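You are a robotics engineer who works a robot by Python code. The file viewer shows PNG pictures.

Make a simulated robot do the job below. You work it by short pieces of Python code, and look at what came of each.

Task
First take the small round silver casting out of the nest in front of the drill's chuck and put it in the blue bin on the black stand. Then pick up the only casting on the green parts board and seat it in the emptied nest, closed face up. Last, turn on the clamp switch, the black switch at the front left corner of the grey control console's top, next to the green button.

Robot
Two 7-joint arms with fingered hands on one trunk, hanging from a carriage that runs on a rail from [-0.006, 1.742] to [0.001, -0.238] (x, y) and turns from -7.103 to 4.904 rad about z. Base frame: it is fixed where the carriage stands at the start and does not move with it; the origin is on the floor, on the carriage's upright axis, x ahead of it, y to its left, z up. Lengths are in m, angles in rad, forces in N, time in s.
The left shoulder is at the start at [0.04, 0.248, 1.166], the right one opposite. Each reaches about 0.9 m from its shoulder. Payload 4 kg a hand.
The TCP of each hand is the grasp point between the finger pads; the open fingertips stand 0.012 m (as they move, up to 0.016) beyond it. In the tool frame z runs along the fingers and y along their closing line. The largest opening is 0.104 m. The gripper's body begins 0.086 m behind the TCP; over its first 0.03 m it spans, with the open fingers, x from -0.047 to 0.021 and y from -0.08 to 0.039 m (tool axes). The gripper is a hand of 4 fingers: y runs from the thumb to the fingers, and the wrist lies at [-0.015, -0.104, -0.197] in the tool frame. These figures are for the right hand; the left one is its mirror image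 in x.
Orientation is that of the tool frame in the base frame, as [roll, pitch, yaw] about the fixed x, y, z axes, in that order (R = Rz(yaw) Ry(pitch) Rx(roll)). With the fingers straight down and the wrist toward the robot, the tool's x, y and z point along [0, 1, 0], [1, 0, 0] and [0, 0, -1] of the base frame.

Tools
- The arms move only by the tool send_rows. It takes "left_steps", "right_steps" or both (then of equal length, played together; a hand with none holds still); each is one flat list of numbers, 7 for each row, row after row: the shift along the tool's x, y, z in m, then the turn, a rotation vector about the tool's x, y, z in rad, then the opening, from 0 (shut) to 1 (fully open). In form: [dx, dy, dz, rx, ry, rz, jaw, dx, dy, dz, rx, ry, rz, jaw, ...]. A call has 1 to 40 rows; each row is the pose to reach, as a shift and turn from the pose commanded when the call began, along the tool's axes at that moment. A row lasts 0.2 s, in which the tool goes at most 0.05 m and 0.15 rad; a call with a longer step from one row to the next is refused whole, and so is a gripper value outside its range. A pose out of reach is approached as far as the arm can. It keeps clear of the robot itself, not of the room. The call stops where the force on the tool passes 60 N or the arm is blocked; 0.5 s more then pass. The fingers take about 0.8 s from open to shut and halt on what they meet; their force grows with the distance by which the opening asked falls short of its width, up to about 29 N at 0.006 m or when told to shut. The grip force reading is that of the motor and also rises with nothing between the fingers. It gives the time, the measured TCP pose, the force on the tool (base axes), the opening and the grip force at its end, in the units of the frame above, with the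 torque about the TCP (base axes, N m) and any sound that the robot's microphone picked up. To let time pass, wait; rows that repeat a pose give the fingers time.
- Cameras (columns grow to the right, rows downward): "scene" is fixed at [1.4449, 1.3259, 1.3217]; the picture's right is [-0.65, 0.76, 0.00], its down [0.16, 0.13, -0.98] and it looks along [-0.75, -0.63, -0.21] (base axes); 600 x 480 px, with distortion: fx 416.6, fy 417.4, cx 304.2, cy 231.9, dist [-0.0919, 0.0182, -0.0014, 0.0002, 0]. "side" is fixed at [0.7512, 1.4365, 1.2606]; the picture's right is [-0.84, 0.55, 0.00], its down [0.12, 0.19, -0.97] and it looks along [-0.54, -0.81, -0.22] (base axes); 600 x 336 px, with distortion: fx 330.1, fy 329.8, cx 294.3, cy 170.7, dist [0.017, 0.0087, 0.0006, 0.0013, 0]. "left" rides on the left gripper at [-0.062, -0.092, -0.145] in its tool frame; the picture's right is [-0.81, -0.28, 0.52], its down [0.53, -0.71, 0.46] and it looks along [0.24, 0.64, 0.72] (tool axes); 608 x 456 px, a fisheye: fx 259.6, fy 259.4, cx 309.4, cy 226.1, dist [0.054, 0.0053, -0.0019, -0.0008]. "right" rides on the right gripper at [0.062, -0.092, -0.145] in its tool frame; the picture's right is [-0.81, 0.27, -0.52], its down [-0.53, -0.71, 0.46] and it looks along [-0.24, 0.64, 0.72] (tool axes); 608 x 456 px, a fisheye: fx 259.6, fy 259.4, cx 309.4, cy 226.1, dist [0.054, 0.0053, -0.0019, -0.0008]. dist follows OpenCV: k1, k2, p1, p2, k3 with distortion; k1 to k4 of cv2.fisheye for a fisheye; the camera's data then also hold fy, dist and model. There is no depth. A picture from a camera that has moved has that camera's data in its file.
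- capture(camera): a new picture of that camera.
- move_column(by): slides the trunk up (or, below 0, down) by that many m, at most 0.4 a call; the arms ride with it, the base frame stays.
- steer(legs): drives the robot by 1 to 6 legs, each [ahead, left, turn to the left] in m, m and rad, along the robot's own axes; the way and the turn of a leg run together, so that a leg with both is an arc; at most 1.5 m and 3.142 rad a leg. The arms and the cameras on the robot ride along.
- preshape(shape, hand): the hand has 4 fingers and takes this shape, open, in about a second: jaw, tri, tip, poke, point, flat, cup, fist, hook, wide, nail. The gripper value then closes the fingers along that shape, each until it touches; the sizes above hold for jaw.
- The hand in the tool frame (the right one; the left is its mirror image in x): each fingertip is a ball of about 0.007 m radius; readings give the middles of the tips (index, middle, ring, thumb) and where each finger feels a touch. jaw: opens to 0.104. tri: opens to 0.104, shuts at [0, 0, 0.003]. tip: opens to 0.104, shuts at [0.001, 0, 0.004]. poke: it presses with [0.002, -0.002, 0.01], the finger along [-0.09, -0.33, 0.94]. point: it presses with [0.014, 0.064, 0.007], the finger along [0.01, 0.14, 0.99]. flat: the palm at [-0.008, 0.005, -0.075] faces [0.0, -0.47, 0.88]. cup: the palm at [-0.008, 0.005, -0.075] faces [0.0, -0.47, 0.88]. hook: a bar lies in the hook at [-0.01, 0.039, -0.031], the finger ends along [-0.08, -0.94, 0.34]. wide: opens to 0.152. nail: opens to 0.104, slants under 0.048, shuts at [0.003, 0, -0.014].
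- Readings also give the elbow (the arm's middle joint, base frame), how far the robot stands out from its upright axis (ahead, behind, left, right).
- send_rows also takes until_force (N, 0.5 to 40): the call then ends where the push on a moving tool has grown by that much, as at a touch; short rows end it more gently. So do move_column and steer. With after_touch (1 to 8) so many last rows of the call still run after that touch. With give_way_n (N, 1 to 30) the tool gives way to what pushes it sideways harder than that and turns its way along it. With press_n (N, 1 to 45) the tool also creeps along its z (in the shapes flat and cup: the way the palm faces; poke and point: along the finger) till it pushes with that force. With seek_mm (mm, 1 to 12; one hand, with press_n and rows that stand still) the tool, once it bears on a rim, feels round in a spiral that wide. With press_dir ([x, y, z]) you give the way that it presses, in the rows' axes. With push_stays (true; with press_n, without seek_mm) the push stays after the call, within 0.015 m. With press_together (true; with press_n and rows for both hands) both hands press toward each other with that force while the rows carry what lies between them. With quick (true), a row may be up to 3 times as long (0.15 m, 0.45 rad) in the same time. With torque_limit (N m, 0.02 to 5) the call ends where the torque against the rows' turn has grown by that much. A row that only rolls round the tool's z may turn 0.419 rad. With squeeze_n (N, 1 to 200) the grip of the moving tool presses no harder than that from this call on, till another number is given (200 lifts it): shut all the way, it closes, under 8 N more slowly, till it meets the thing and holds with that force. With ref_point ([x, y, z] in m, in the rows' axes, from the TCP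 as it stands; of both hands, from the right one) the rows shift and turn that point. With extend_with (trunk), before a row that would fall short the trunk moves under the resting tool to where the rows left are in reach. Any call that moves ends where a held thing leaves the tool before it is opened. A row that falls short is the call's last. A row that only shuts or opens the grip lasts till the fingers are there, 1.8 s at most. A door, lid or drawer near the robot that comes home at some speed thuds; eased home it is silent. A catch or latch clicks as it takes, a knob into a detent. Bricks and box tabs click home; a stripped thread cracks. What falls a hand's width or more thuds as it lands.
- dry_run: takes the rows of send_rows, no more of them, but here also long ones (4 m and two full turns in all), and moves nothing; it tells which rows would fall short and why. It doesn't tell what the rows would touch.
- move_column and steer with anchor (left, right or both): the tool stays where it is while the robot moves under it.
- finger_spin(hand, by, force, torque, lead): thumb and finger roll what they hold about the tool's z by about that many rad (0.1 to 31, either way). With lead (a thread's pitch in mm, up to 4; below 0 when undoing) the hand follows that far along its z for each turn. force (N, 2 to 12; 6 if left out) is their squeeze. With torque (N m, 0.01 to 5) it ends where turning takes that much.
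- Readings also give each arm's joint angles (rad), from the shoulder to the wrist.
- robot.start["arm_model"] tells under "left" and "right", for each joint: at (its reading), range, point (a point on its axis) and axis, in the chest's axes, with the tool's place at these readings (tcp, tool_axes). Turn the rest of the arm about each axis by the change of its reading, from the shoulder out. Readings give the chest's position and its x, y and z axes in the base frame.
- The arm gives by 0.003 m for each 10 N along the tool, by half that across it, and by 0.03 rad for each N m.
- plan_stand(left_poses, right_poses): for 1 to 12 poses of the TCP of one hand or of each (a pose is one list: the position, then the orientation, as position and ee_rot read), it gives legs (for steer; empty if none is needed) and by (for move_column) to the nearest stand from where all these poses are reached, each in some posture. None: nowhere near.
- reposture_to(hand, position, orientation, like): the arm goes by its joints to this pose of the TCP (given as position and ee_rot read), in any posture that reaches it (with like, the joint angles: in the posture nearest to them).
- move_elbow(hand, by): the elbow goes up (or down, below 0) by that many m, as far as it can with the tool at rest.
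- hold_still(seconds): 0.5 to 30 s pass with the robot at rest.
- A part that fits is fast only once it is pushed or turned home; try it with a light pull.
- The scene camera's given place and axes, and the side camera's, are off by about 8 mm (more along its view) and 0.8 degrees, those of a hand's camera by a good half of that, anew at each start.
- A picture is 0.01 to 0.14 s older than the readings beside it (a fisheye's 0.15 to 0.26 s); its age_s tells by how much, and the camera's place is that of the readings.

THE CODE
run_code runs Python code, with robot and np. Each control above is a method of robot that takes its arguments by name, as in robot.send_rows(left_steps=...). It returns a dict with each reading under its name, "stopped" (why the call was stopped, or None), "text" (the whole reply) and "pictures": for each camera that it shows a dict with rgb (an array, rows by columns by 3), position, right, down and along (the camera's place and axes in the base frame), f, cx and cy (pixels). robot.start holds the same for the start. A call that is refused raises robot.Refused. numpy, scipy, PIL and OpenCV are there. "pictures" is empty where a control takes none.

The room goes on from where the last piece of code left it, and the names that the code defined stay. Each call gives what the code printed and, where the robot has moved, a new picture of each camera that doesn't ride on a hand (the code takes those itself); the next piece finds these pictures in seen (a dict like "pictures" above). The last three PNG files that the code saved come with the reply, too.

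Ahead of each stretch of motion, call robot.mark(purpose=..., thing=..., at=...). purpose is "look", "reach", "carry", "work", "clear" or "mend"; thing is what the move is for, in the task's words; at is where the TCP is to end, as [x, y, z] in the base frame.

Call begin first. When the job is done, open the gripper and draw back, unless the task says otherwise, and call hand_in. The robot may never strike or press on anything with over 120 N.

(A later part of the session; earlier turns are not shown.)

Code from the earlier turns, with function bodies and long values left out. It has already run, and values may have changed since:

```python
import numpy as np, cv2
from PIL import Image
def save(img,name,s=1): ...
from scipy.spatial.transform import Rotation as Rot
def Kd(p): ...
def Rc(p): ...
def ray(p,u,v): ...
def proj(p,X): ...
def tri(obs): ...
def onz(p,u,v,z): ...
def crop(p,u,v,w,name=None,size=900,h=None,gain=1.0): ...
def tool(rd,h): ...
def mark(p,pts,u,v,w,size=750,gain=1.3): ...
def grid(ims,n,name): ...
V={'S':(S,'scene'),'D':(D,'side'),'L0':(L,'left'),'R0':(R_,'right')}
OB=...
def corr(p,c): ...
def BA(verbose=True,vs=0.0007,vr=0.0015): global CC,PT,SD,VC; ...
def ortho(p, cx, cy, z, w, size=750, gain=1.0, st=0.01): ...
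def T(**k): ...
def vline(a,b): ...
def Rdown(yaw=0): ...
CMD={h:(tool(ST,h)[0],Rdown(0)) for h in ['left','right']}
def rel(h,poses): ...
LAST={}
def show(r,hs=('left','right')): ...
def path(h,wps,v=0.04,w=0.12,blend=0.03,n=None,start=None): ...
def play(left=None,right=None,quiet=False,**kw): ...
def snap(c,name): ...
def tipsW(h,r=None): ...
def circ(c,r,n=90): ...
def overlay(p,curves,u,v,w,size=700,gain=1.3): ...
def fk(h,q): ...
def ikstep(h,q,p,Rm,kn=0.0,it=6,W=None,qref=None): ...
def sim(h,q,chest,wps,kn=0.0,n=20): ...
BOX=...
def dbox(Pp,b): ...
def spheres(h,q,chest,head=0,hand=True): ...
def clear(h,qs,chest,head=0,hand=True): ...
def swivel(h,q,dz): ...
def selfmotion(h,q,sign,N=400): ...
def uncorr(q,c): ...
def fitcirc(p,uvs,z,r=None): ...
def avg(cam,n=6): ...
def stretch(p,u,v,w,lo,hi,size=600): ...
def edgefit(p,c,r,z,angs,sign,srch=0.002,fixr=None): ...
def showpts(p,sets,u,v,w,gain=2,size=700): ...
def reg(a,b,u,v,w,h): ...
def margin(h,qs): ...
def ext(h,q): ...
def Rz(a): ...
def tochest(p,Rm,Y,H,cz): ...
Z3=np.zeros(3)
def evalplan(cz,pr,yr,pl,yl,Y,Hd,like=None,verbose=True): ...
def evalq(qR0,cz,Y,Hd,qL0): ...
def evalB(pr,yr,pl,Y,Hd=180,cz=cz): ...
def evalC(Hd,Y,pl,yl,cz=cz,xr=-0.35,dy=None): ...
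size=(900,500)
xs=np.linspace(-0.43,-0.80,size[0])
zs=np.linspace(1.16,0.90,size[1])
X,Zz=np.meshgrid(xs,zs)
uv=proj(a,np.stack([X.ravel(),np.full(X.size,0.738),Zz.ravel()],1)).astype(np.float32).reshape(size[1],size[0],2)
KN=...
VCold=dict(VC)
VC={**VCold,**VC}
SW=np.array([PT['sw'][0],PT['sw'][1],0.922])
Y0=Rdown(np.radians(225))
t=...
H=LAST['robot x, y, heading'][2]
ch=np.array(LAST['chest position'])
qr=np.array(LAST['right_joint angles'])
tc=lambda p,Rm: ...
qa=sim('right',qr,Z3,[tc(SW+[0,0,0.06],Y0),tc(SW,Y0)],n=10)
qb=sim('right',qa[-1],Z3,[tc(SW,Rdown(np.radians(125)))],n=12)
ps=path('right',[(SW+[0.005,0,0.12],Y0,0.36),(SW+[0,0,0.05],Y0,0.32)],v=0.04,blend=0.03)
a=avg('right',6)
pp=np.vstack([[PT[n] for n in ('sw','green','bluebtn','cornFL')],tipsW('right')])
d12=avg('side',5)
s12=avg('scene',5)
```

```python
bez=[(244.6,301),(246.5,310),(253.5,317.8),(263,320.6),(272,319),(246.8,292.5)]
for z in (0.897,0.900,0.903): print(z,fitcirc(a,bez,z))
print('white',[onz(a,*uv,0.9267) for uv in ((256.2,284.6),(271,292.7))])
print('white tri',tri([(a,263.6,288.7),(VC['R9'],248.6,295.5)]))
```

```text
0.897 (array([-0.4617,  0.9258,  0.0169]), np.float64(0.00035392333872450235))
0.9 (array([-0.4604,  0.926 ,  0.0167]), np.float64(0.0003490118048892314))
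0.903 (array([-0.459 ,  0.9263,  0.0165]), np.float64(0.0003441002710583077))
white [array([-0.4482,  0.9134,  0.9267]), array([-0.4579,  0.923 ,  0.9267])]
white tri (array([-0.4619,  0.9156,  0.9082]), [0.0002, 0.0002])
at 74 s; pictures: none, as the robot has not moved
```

```python
K=np.array([-0.4598,0.9255,0.9258])
ps=path('right',[(K,Y0,0.28)],v=0.014)
r=play(right=ps,quiet=True);print(r['stopped'],r['right_position'],r['right_wrist_force'],r.get('right_touch'),r['right_finger_gap'])
a1=snap('right','tmp');V.pop('tmp')
ims=[mark(a1,tipsW('right'),300,285,45,700,2)]
if not r['stopped'] and abs(r['right_wrist_force'][2])<2.5:
    r=play(right=[(K,Y0,0.0)],squeeze_n=20)
    a2=snap('right','tmp');V.pop('tmp');ims.append(mark(a2,tipsW('right'),300,285,45,700,2))
grid(ims,len(ims),'a.png')
```

```text
None [-0.4591, 0.9268, 0.927] [-0.2, 0.5, 0.0] None 0.0295
stopped None clock 77.4 chest [-0.002, 0.7653, 1.4181] base [-0.0066, 0.7701, 2.949]
right {'position': [-0.4588, 0.9289, 0.9257], 'ee_rot': [-3.138, -0.001, -0.785], 'wrist_force': [-0.7, -0.1, -0.5], 'mean force': [-0.27, -0.09, 0.07], 'moment': [0.02, 0.0, 0.0], 'finger_gap': 0.0083, 'grasp_force': 20.1, 'shape': 'tip', 'fingertips': [[0.0009, 0.0087, 0.0032], [-0.0087, -0.0038, -0.0494], [-0.0247, -0.0068, -0.0581], [0.0004, -0.009, 0.0021]], 'touch': [[0.0016, 0.005, 0.0033], None, None, [0.0001, -0.0052, 0.0023]], 'joint angles': [1.19, 0.677, -1.915, 1.67, -2.227, 0.424, -2.77], 'elbow': [-0.2056, 1.239, 1.3093]}
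{"right joints allow a turn about the tool's z of": [6.283, -0.175]}
at 77 s; pictures: scene, side, a.png
```

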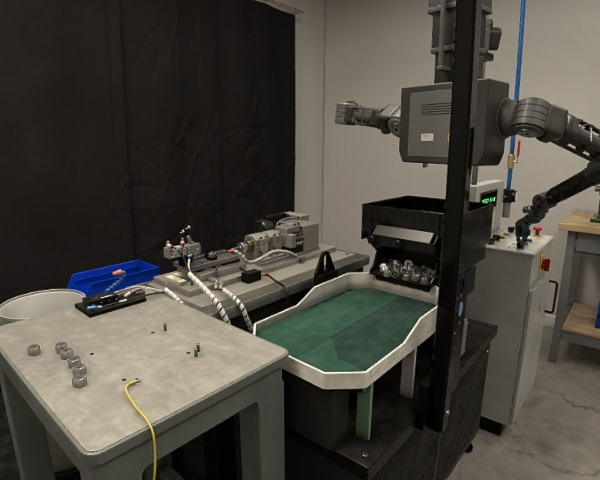

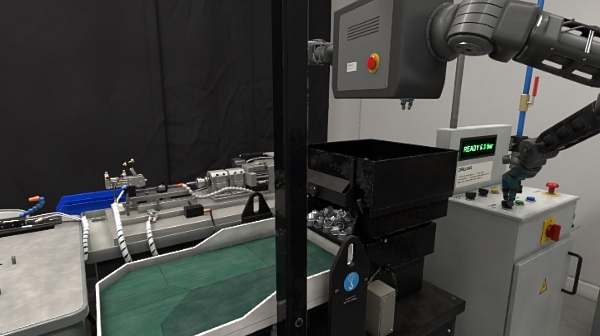

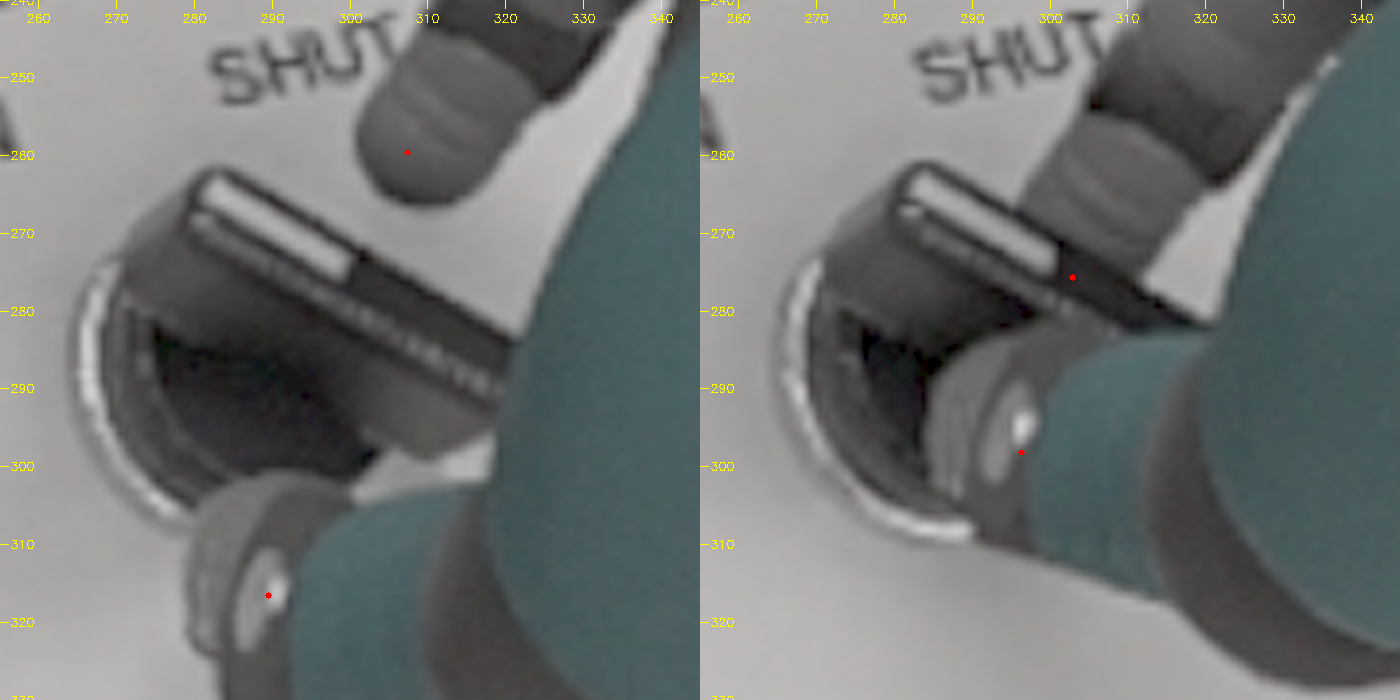

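```python
robot.mark(purpose='work',thing='turn the clamp switch to SHUT',at=K.round(3).tolist())
ps=path('right',[(K,Rdown(np.radians(225-90)),0.0)],w=0.15)
r=play(right=ps,torque_limit=0.6)
print([l for l in r['text'].split('\n') if not l.startswith(('left_','right_'))])
a3=snap('right','tmp');V.pop('tmp')
grid([mark(a3,tipsW('right'),300,285,45,700,2),ortho(a3,K[0],K[1],0.9267,0.05,size=700,st=0.01,gain=2.2)],2,'a.png')
s13=avg('scene',3);d13=avg('side',3)
grid([crop(d13,150,180,35,size=700,gain=1.5),crop(s13,200,248,35,size=700,gain=1.5)],2,'b.png')
```

```text
stopped None clock 80.4 chest [-0.002, 0.7648, 1.4202] base [-0.0066, 0.7701, 2.949]
right {'position': [-0.4565, 0.9286, 0.9258], 'ee_rot': [-3.14, 0.003, -2.363], 'wrist_force': [5.7, -0.4, 0.8], 'moment': [0.0, -0.02, 0.02], 'finger_gap': 0.0068, 'grasp_force': 19.6, 'shape': 'tip', 'fingertips': [[0.0019, 0.008, 0.0036], [-0.0078, -0.0022, -0.0593], [-0.0251, -0.0043, -0.0658], [0.0001, -0.0111, 0.0024]], 'touch': [[0.001, 0.0045, 0.0026], None, None, [0.001, -0.0053, 0.0025]], 'joint angles': [1.115, 0.37, -1.878, 1.642, -2.634, 1.51, -0.962], 'elbow': [-0.2493, 1.1568, 1.2729]}
{"right joints allow a turn about the tool's z of": [5.061, -1.92]}
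['clock: 80.4', "right joints allow a turn about the tool's z of: [5.061, -1.92]", 'trunk travel left (down, up): [-0.543, 0.22]', 'robot x, y, heading: [-0.0066, 0.7701, 2.949]', 'stands out: [0.52, 0.094, 0.646, 0.411]', 'chest position: [-0.002, 0.7648, 1.4202]', 'chest axes: [[-0.9815, 0.1914, -0.0007], [-0.1914, -0.9815, -0.0001], [-0.0007, 0.0001, 1.0]]']
at 81 s; pictures: scene, side, a.png, b.png
```

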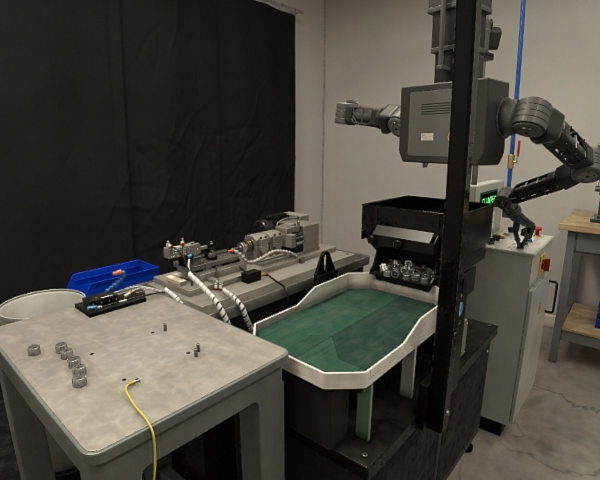

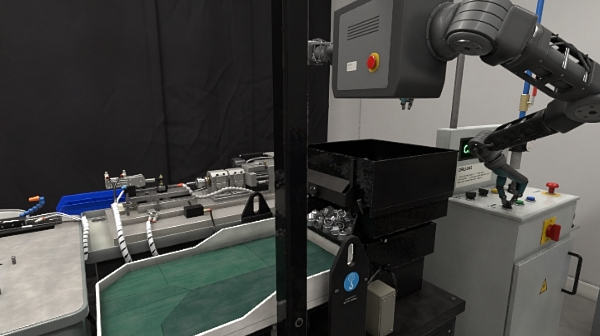

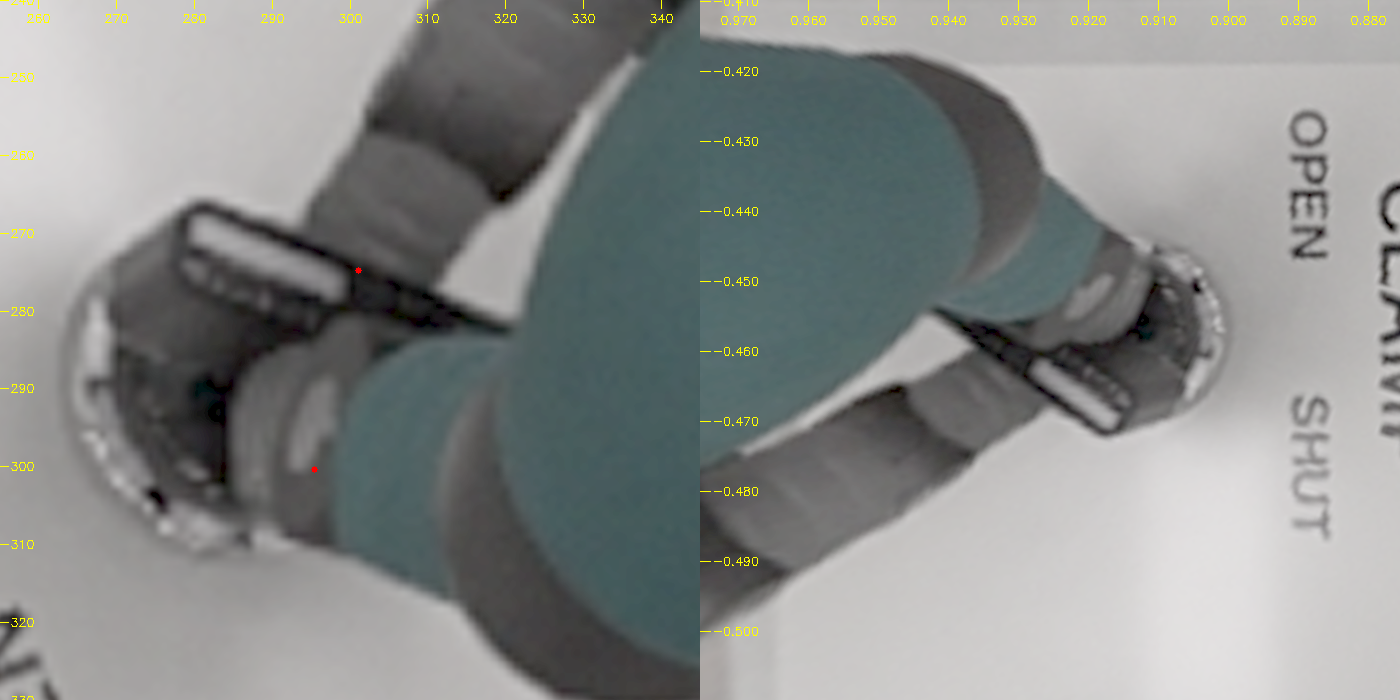

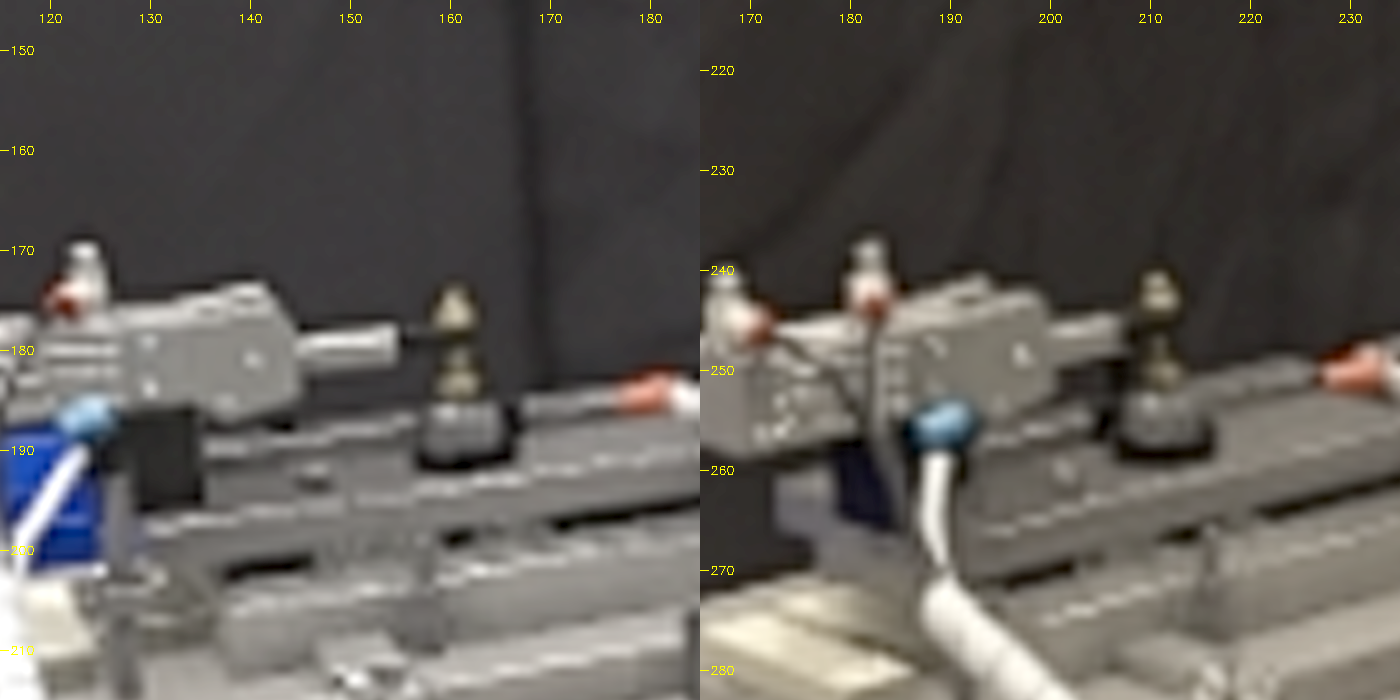

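```python
K2=K+[0.001,0,0]
r=play(right=[(K+(K2-K)*s,Rdown(np.radians(135-11*s)),0.0) for s in (0.3,0.7,1.0)],torque_limit=0.25)
print([l for l in r['text'].split('\n') if not l.startswith(('left_','right_'))])
a4=snap('right','tmp');V.pop('tmp')
grid([mark(a4,tipsW('right'),300,285,45,700,2),ortho(a4,K[0],K[1],0.9267,0.05,size=700,st=0.01,gain=2.2)],2,'a.png')
```

```text
stopped None clock 81.8 chest [-0.0021, 0.7647, 1.4201] base [-0.0066, 0.7701, 2.949]
right {'position': [-0.456, 0.9283, 0.926], 'ee_rot': [-3.141, 0.001, -2.554], 'wrist_force': [4.7, -0.9, -0.1], 'moment': [0.04, -0.04, 0.04], 'finger_gap': 0.0068, 'grasp_force': 20.1, 'shape': 'tip', 'fingertips': [[0.0019, 0.008, 0.0036], [-0.0078, -0.0022, -0.0593], [-0.0251, -0.0043, -0.0658], [0.0001, -0.0111, 0.0024]], 'touch': [[0.0012, 0.0044, 0.003], None, None, [0.0013, -0.0047, 0.0021]], 'joint angles': [1.084, 0.323, -1.829, 1.58, -2.578, 1.611, -0.85], 'elbow': [-0.2492, 1.1423, 1.2662]}
{"right joints allow a turn about the tool's z of": [4.887, -2.094]}
['clock: 81.8', "right joints allow a turn about the tool's z of: [4.887, -2.094]", 'trunk travel left (down, up): [-0.543, 0.22]', 'robot x, y, heading: [-0.0066, 0.7701, 2.949]', 'stands out: [0.519, 0.094, 0.646, 0.395]', 'chest position: [-0.0021, 0.7647, 1.4201]', 'chest axes: [[-0.9815, 0.1913, -0.0005], [-0.1913, -0.9815, 0.0001], [-0.0005, 0.0002, 1.0]]']
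at 82 s; pictures: scene, side, a.png
```

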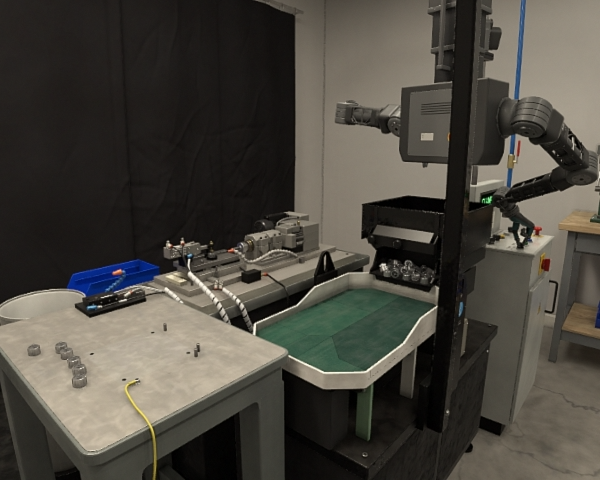

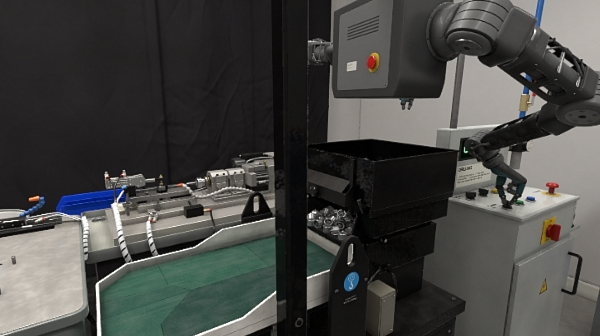

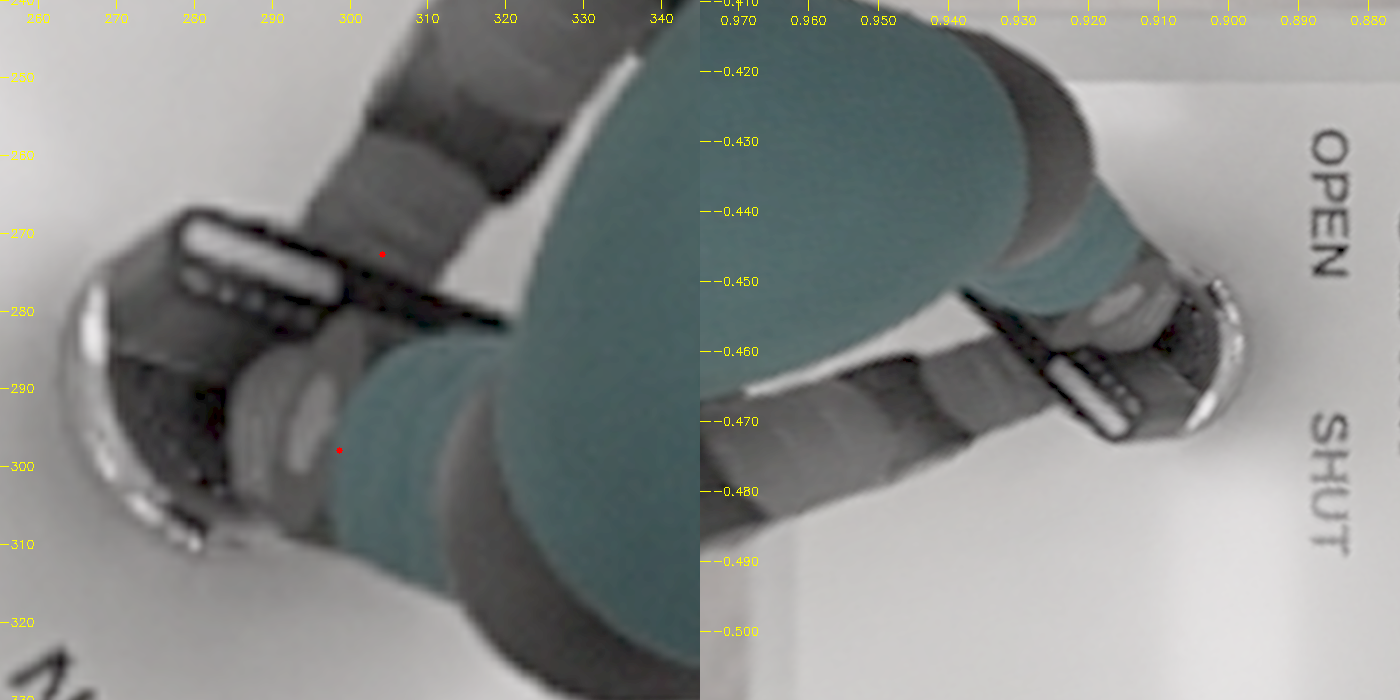

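```python
robot.mark(purpose='clear',thing='clamp switch on the console',at=[-0.45,0.96,1.07])
p,Rm=CMD['right']
r=play(right=[(p,Rm,0.30)],quiet=True);print(r['right_finger_gap'],r['right_wrist_force'],r.get('right_touch'))
ps=path('right',[(p+[0,0,0.04],Rm,0.32),(np.array([-0.45,0.96,1.07]),Rdown(np.radians(145)),0.8)],v=0.03,blend=0.02)
qs=sim('right',np.array(r['right_joint angles']),Z3,[tc(a_,b_) for a_,b_,_ in ps],n=2);print(clear('right',qs,ch,H,hand=False),margin('right',qs))
r=play(right=ps)
a5=avg('right',3);save(a5['rgb'],'a.png',2)
s14=avg('scene',4);d14=avg('side',4)
grid([ortho(a5,K[0],K[1],0.9267,0.05,size=600,st=0.01,gain=2.2),crop(d14,510,190,62,size=600,gain=1.2),crop(d14,155,182,22,size=600,gain=1.5),crop(s14,115,275,50,size=600,gain=1.4)],2,'b.png')
```

```text
0.0333 [0.1, 0.1, 0.4] None
{'hopper': 0.054, 'pipe': 0.069, 'display': 0.045, 'console': 0.12} [1.62 0.73 0.74 0.46 0.29 0.33 1.82]
stopped None clock 85.4 chest [-0.0025, 0.7648, 1.4206] base [-0.0066, 0.7701, 2.949]
right {'position': [-0.4498, 0.9621, 1.0712], 'ee_rot': [3.139, 0.0, -2.181], 'wrist_force': [0.7, -0.5, 0.4], 'moment': [0.01, -0.01, 0.02], 'finger_gap': 0.0822, 'grasp_force': 0.0, 'shape': 'tip', 'fingertips': [[-0.0004, 0.0476, 0.0046], [-0.0083, -0.0034, -0.0471], [-0.0247, -0.0062, -0.0548], [-0.0002, -0.0487, 0.0035]], 'joint angles': [1.386, 0.625, -1.826, 2.047, -2.487, 1.566, -1.164], 'elbow': [-0.2325, 1.2288, 1.3647]}
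{"right joints allow a turn about the tool's z of": [4.712, -1.396]}
at 85 s; pictures: scene, side, a.png, b.png
```

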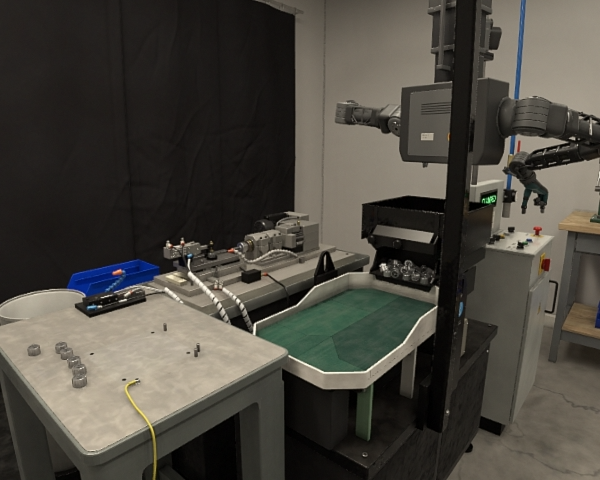

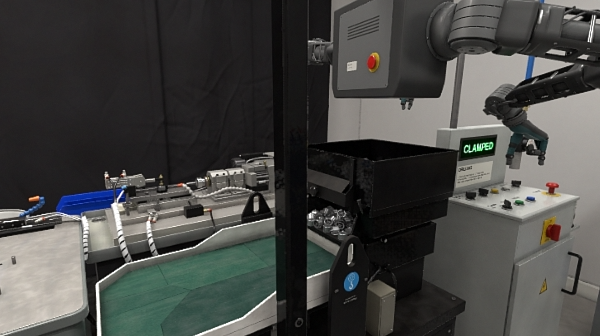

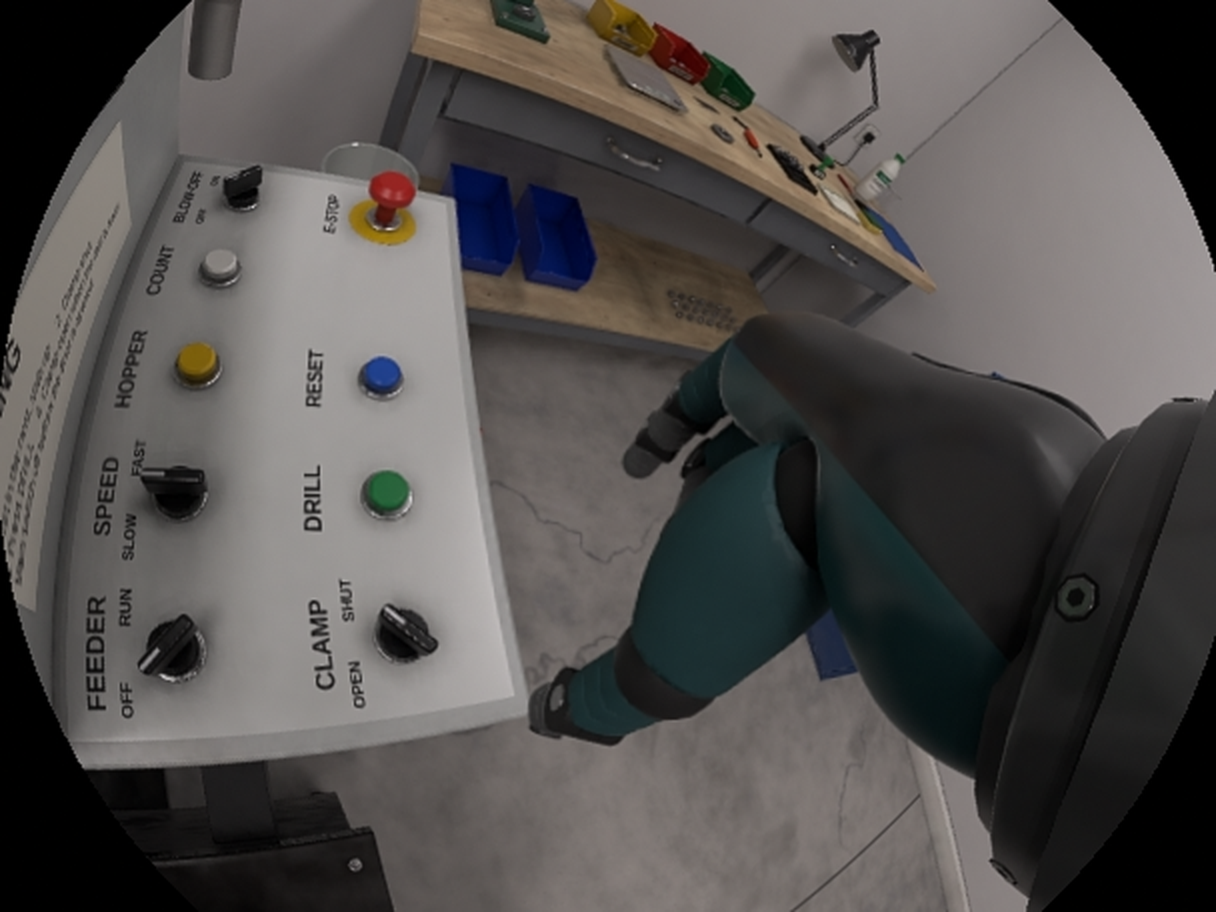

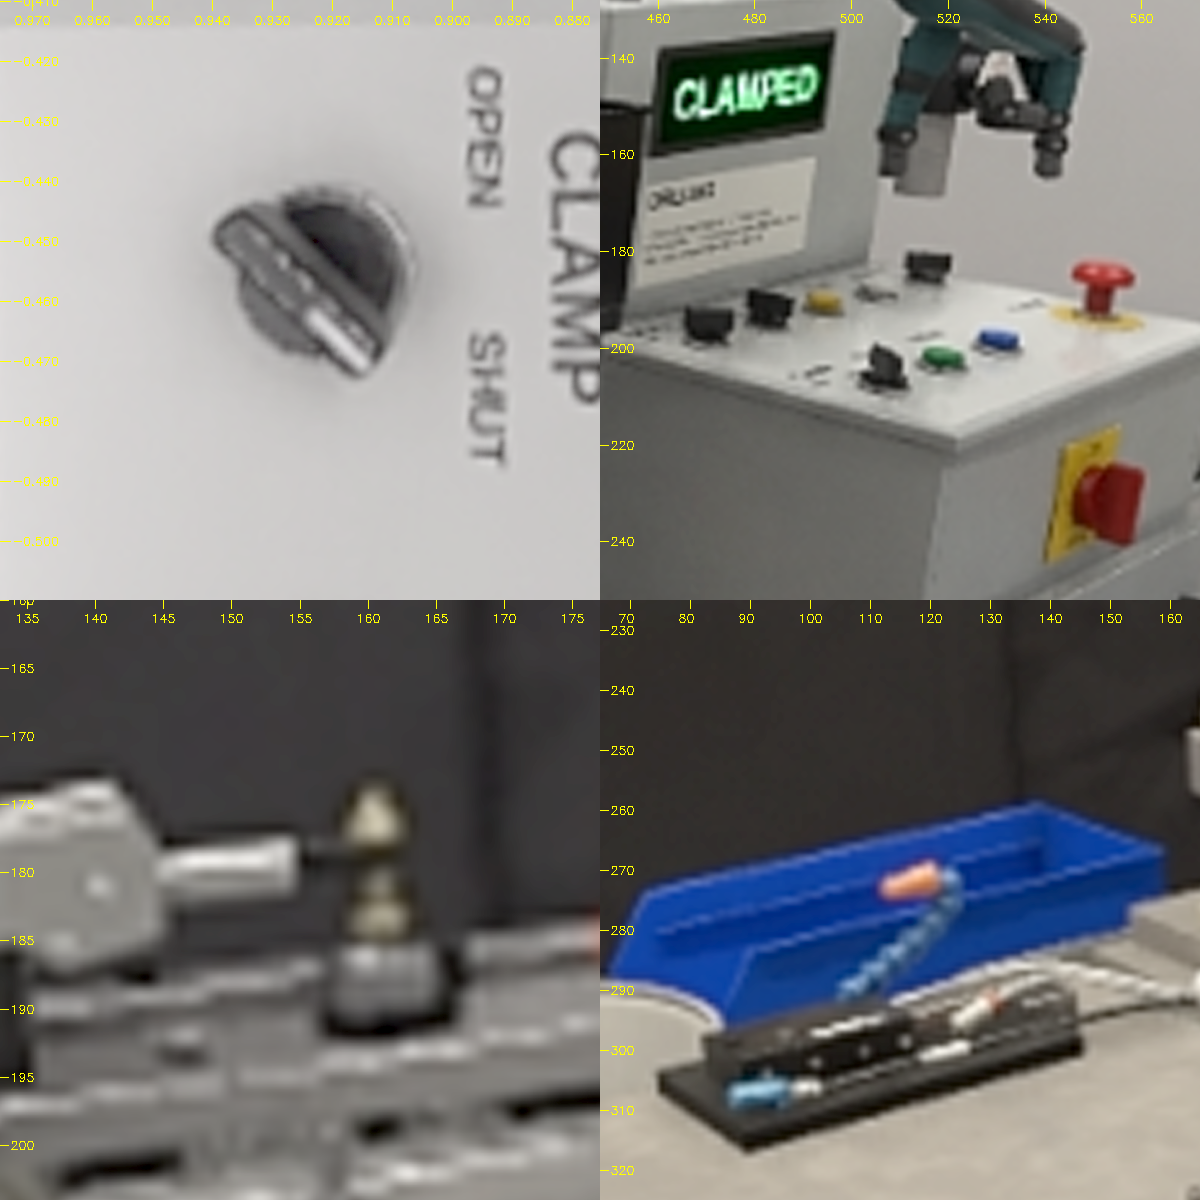

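Request:
hand_in()

```text
Handed in.
```

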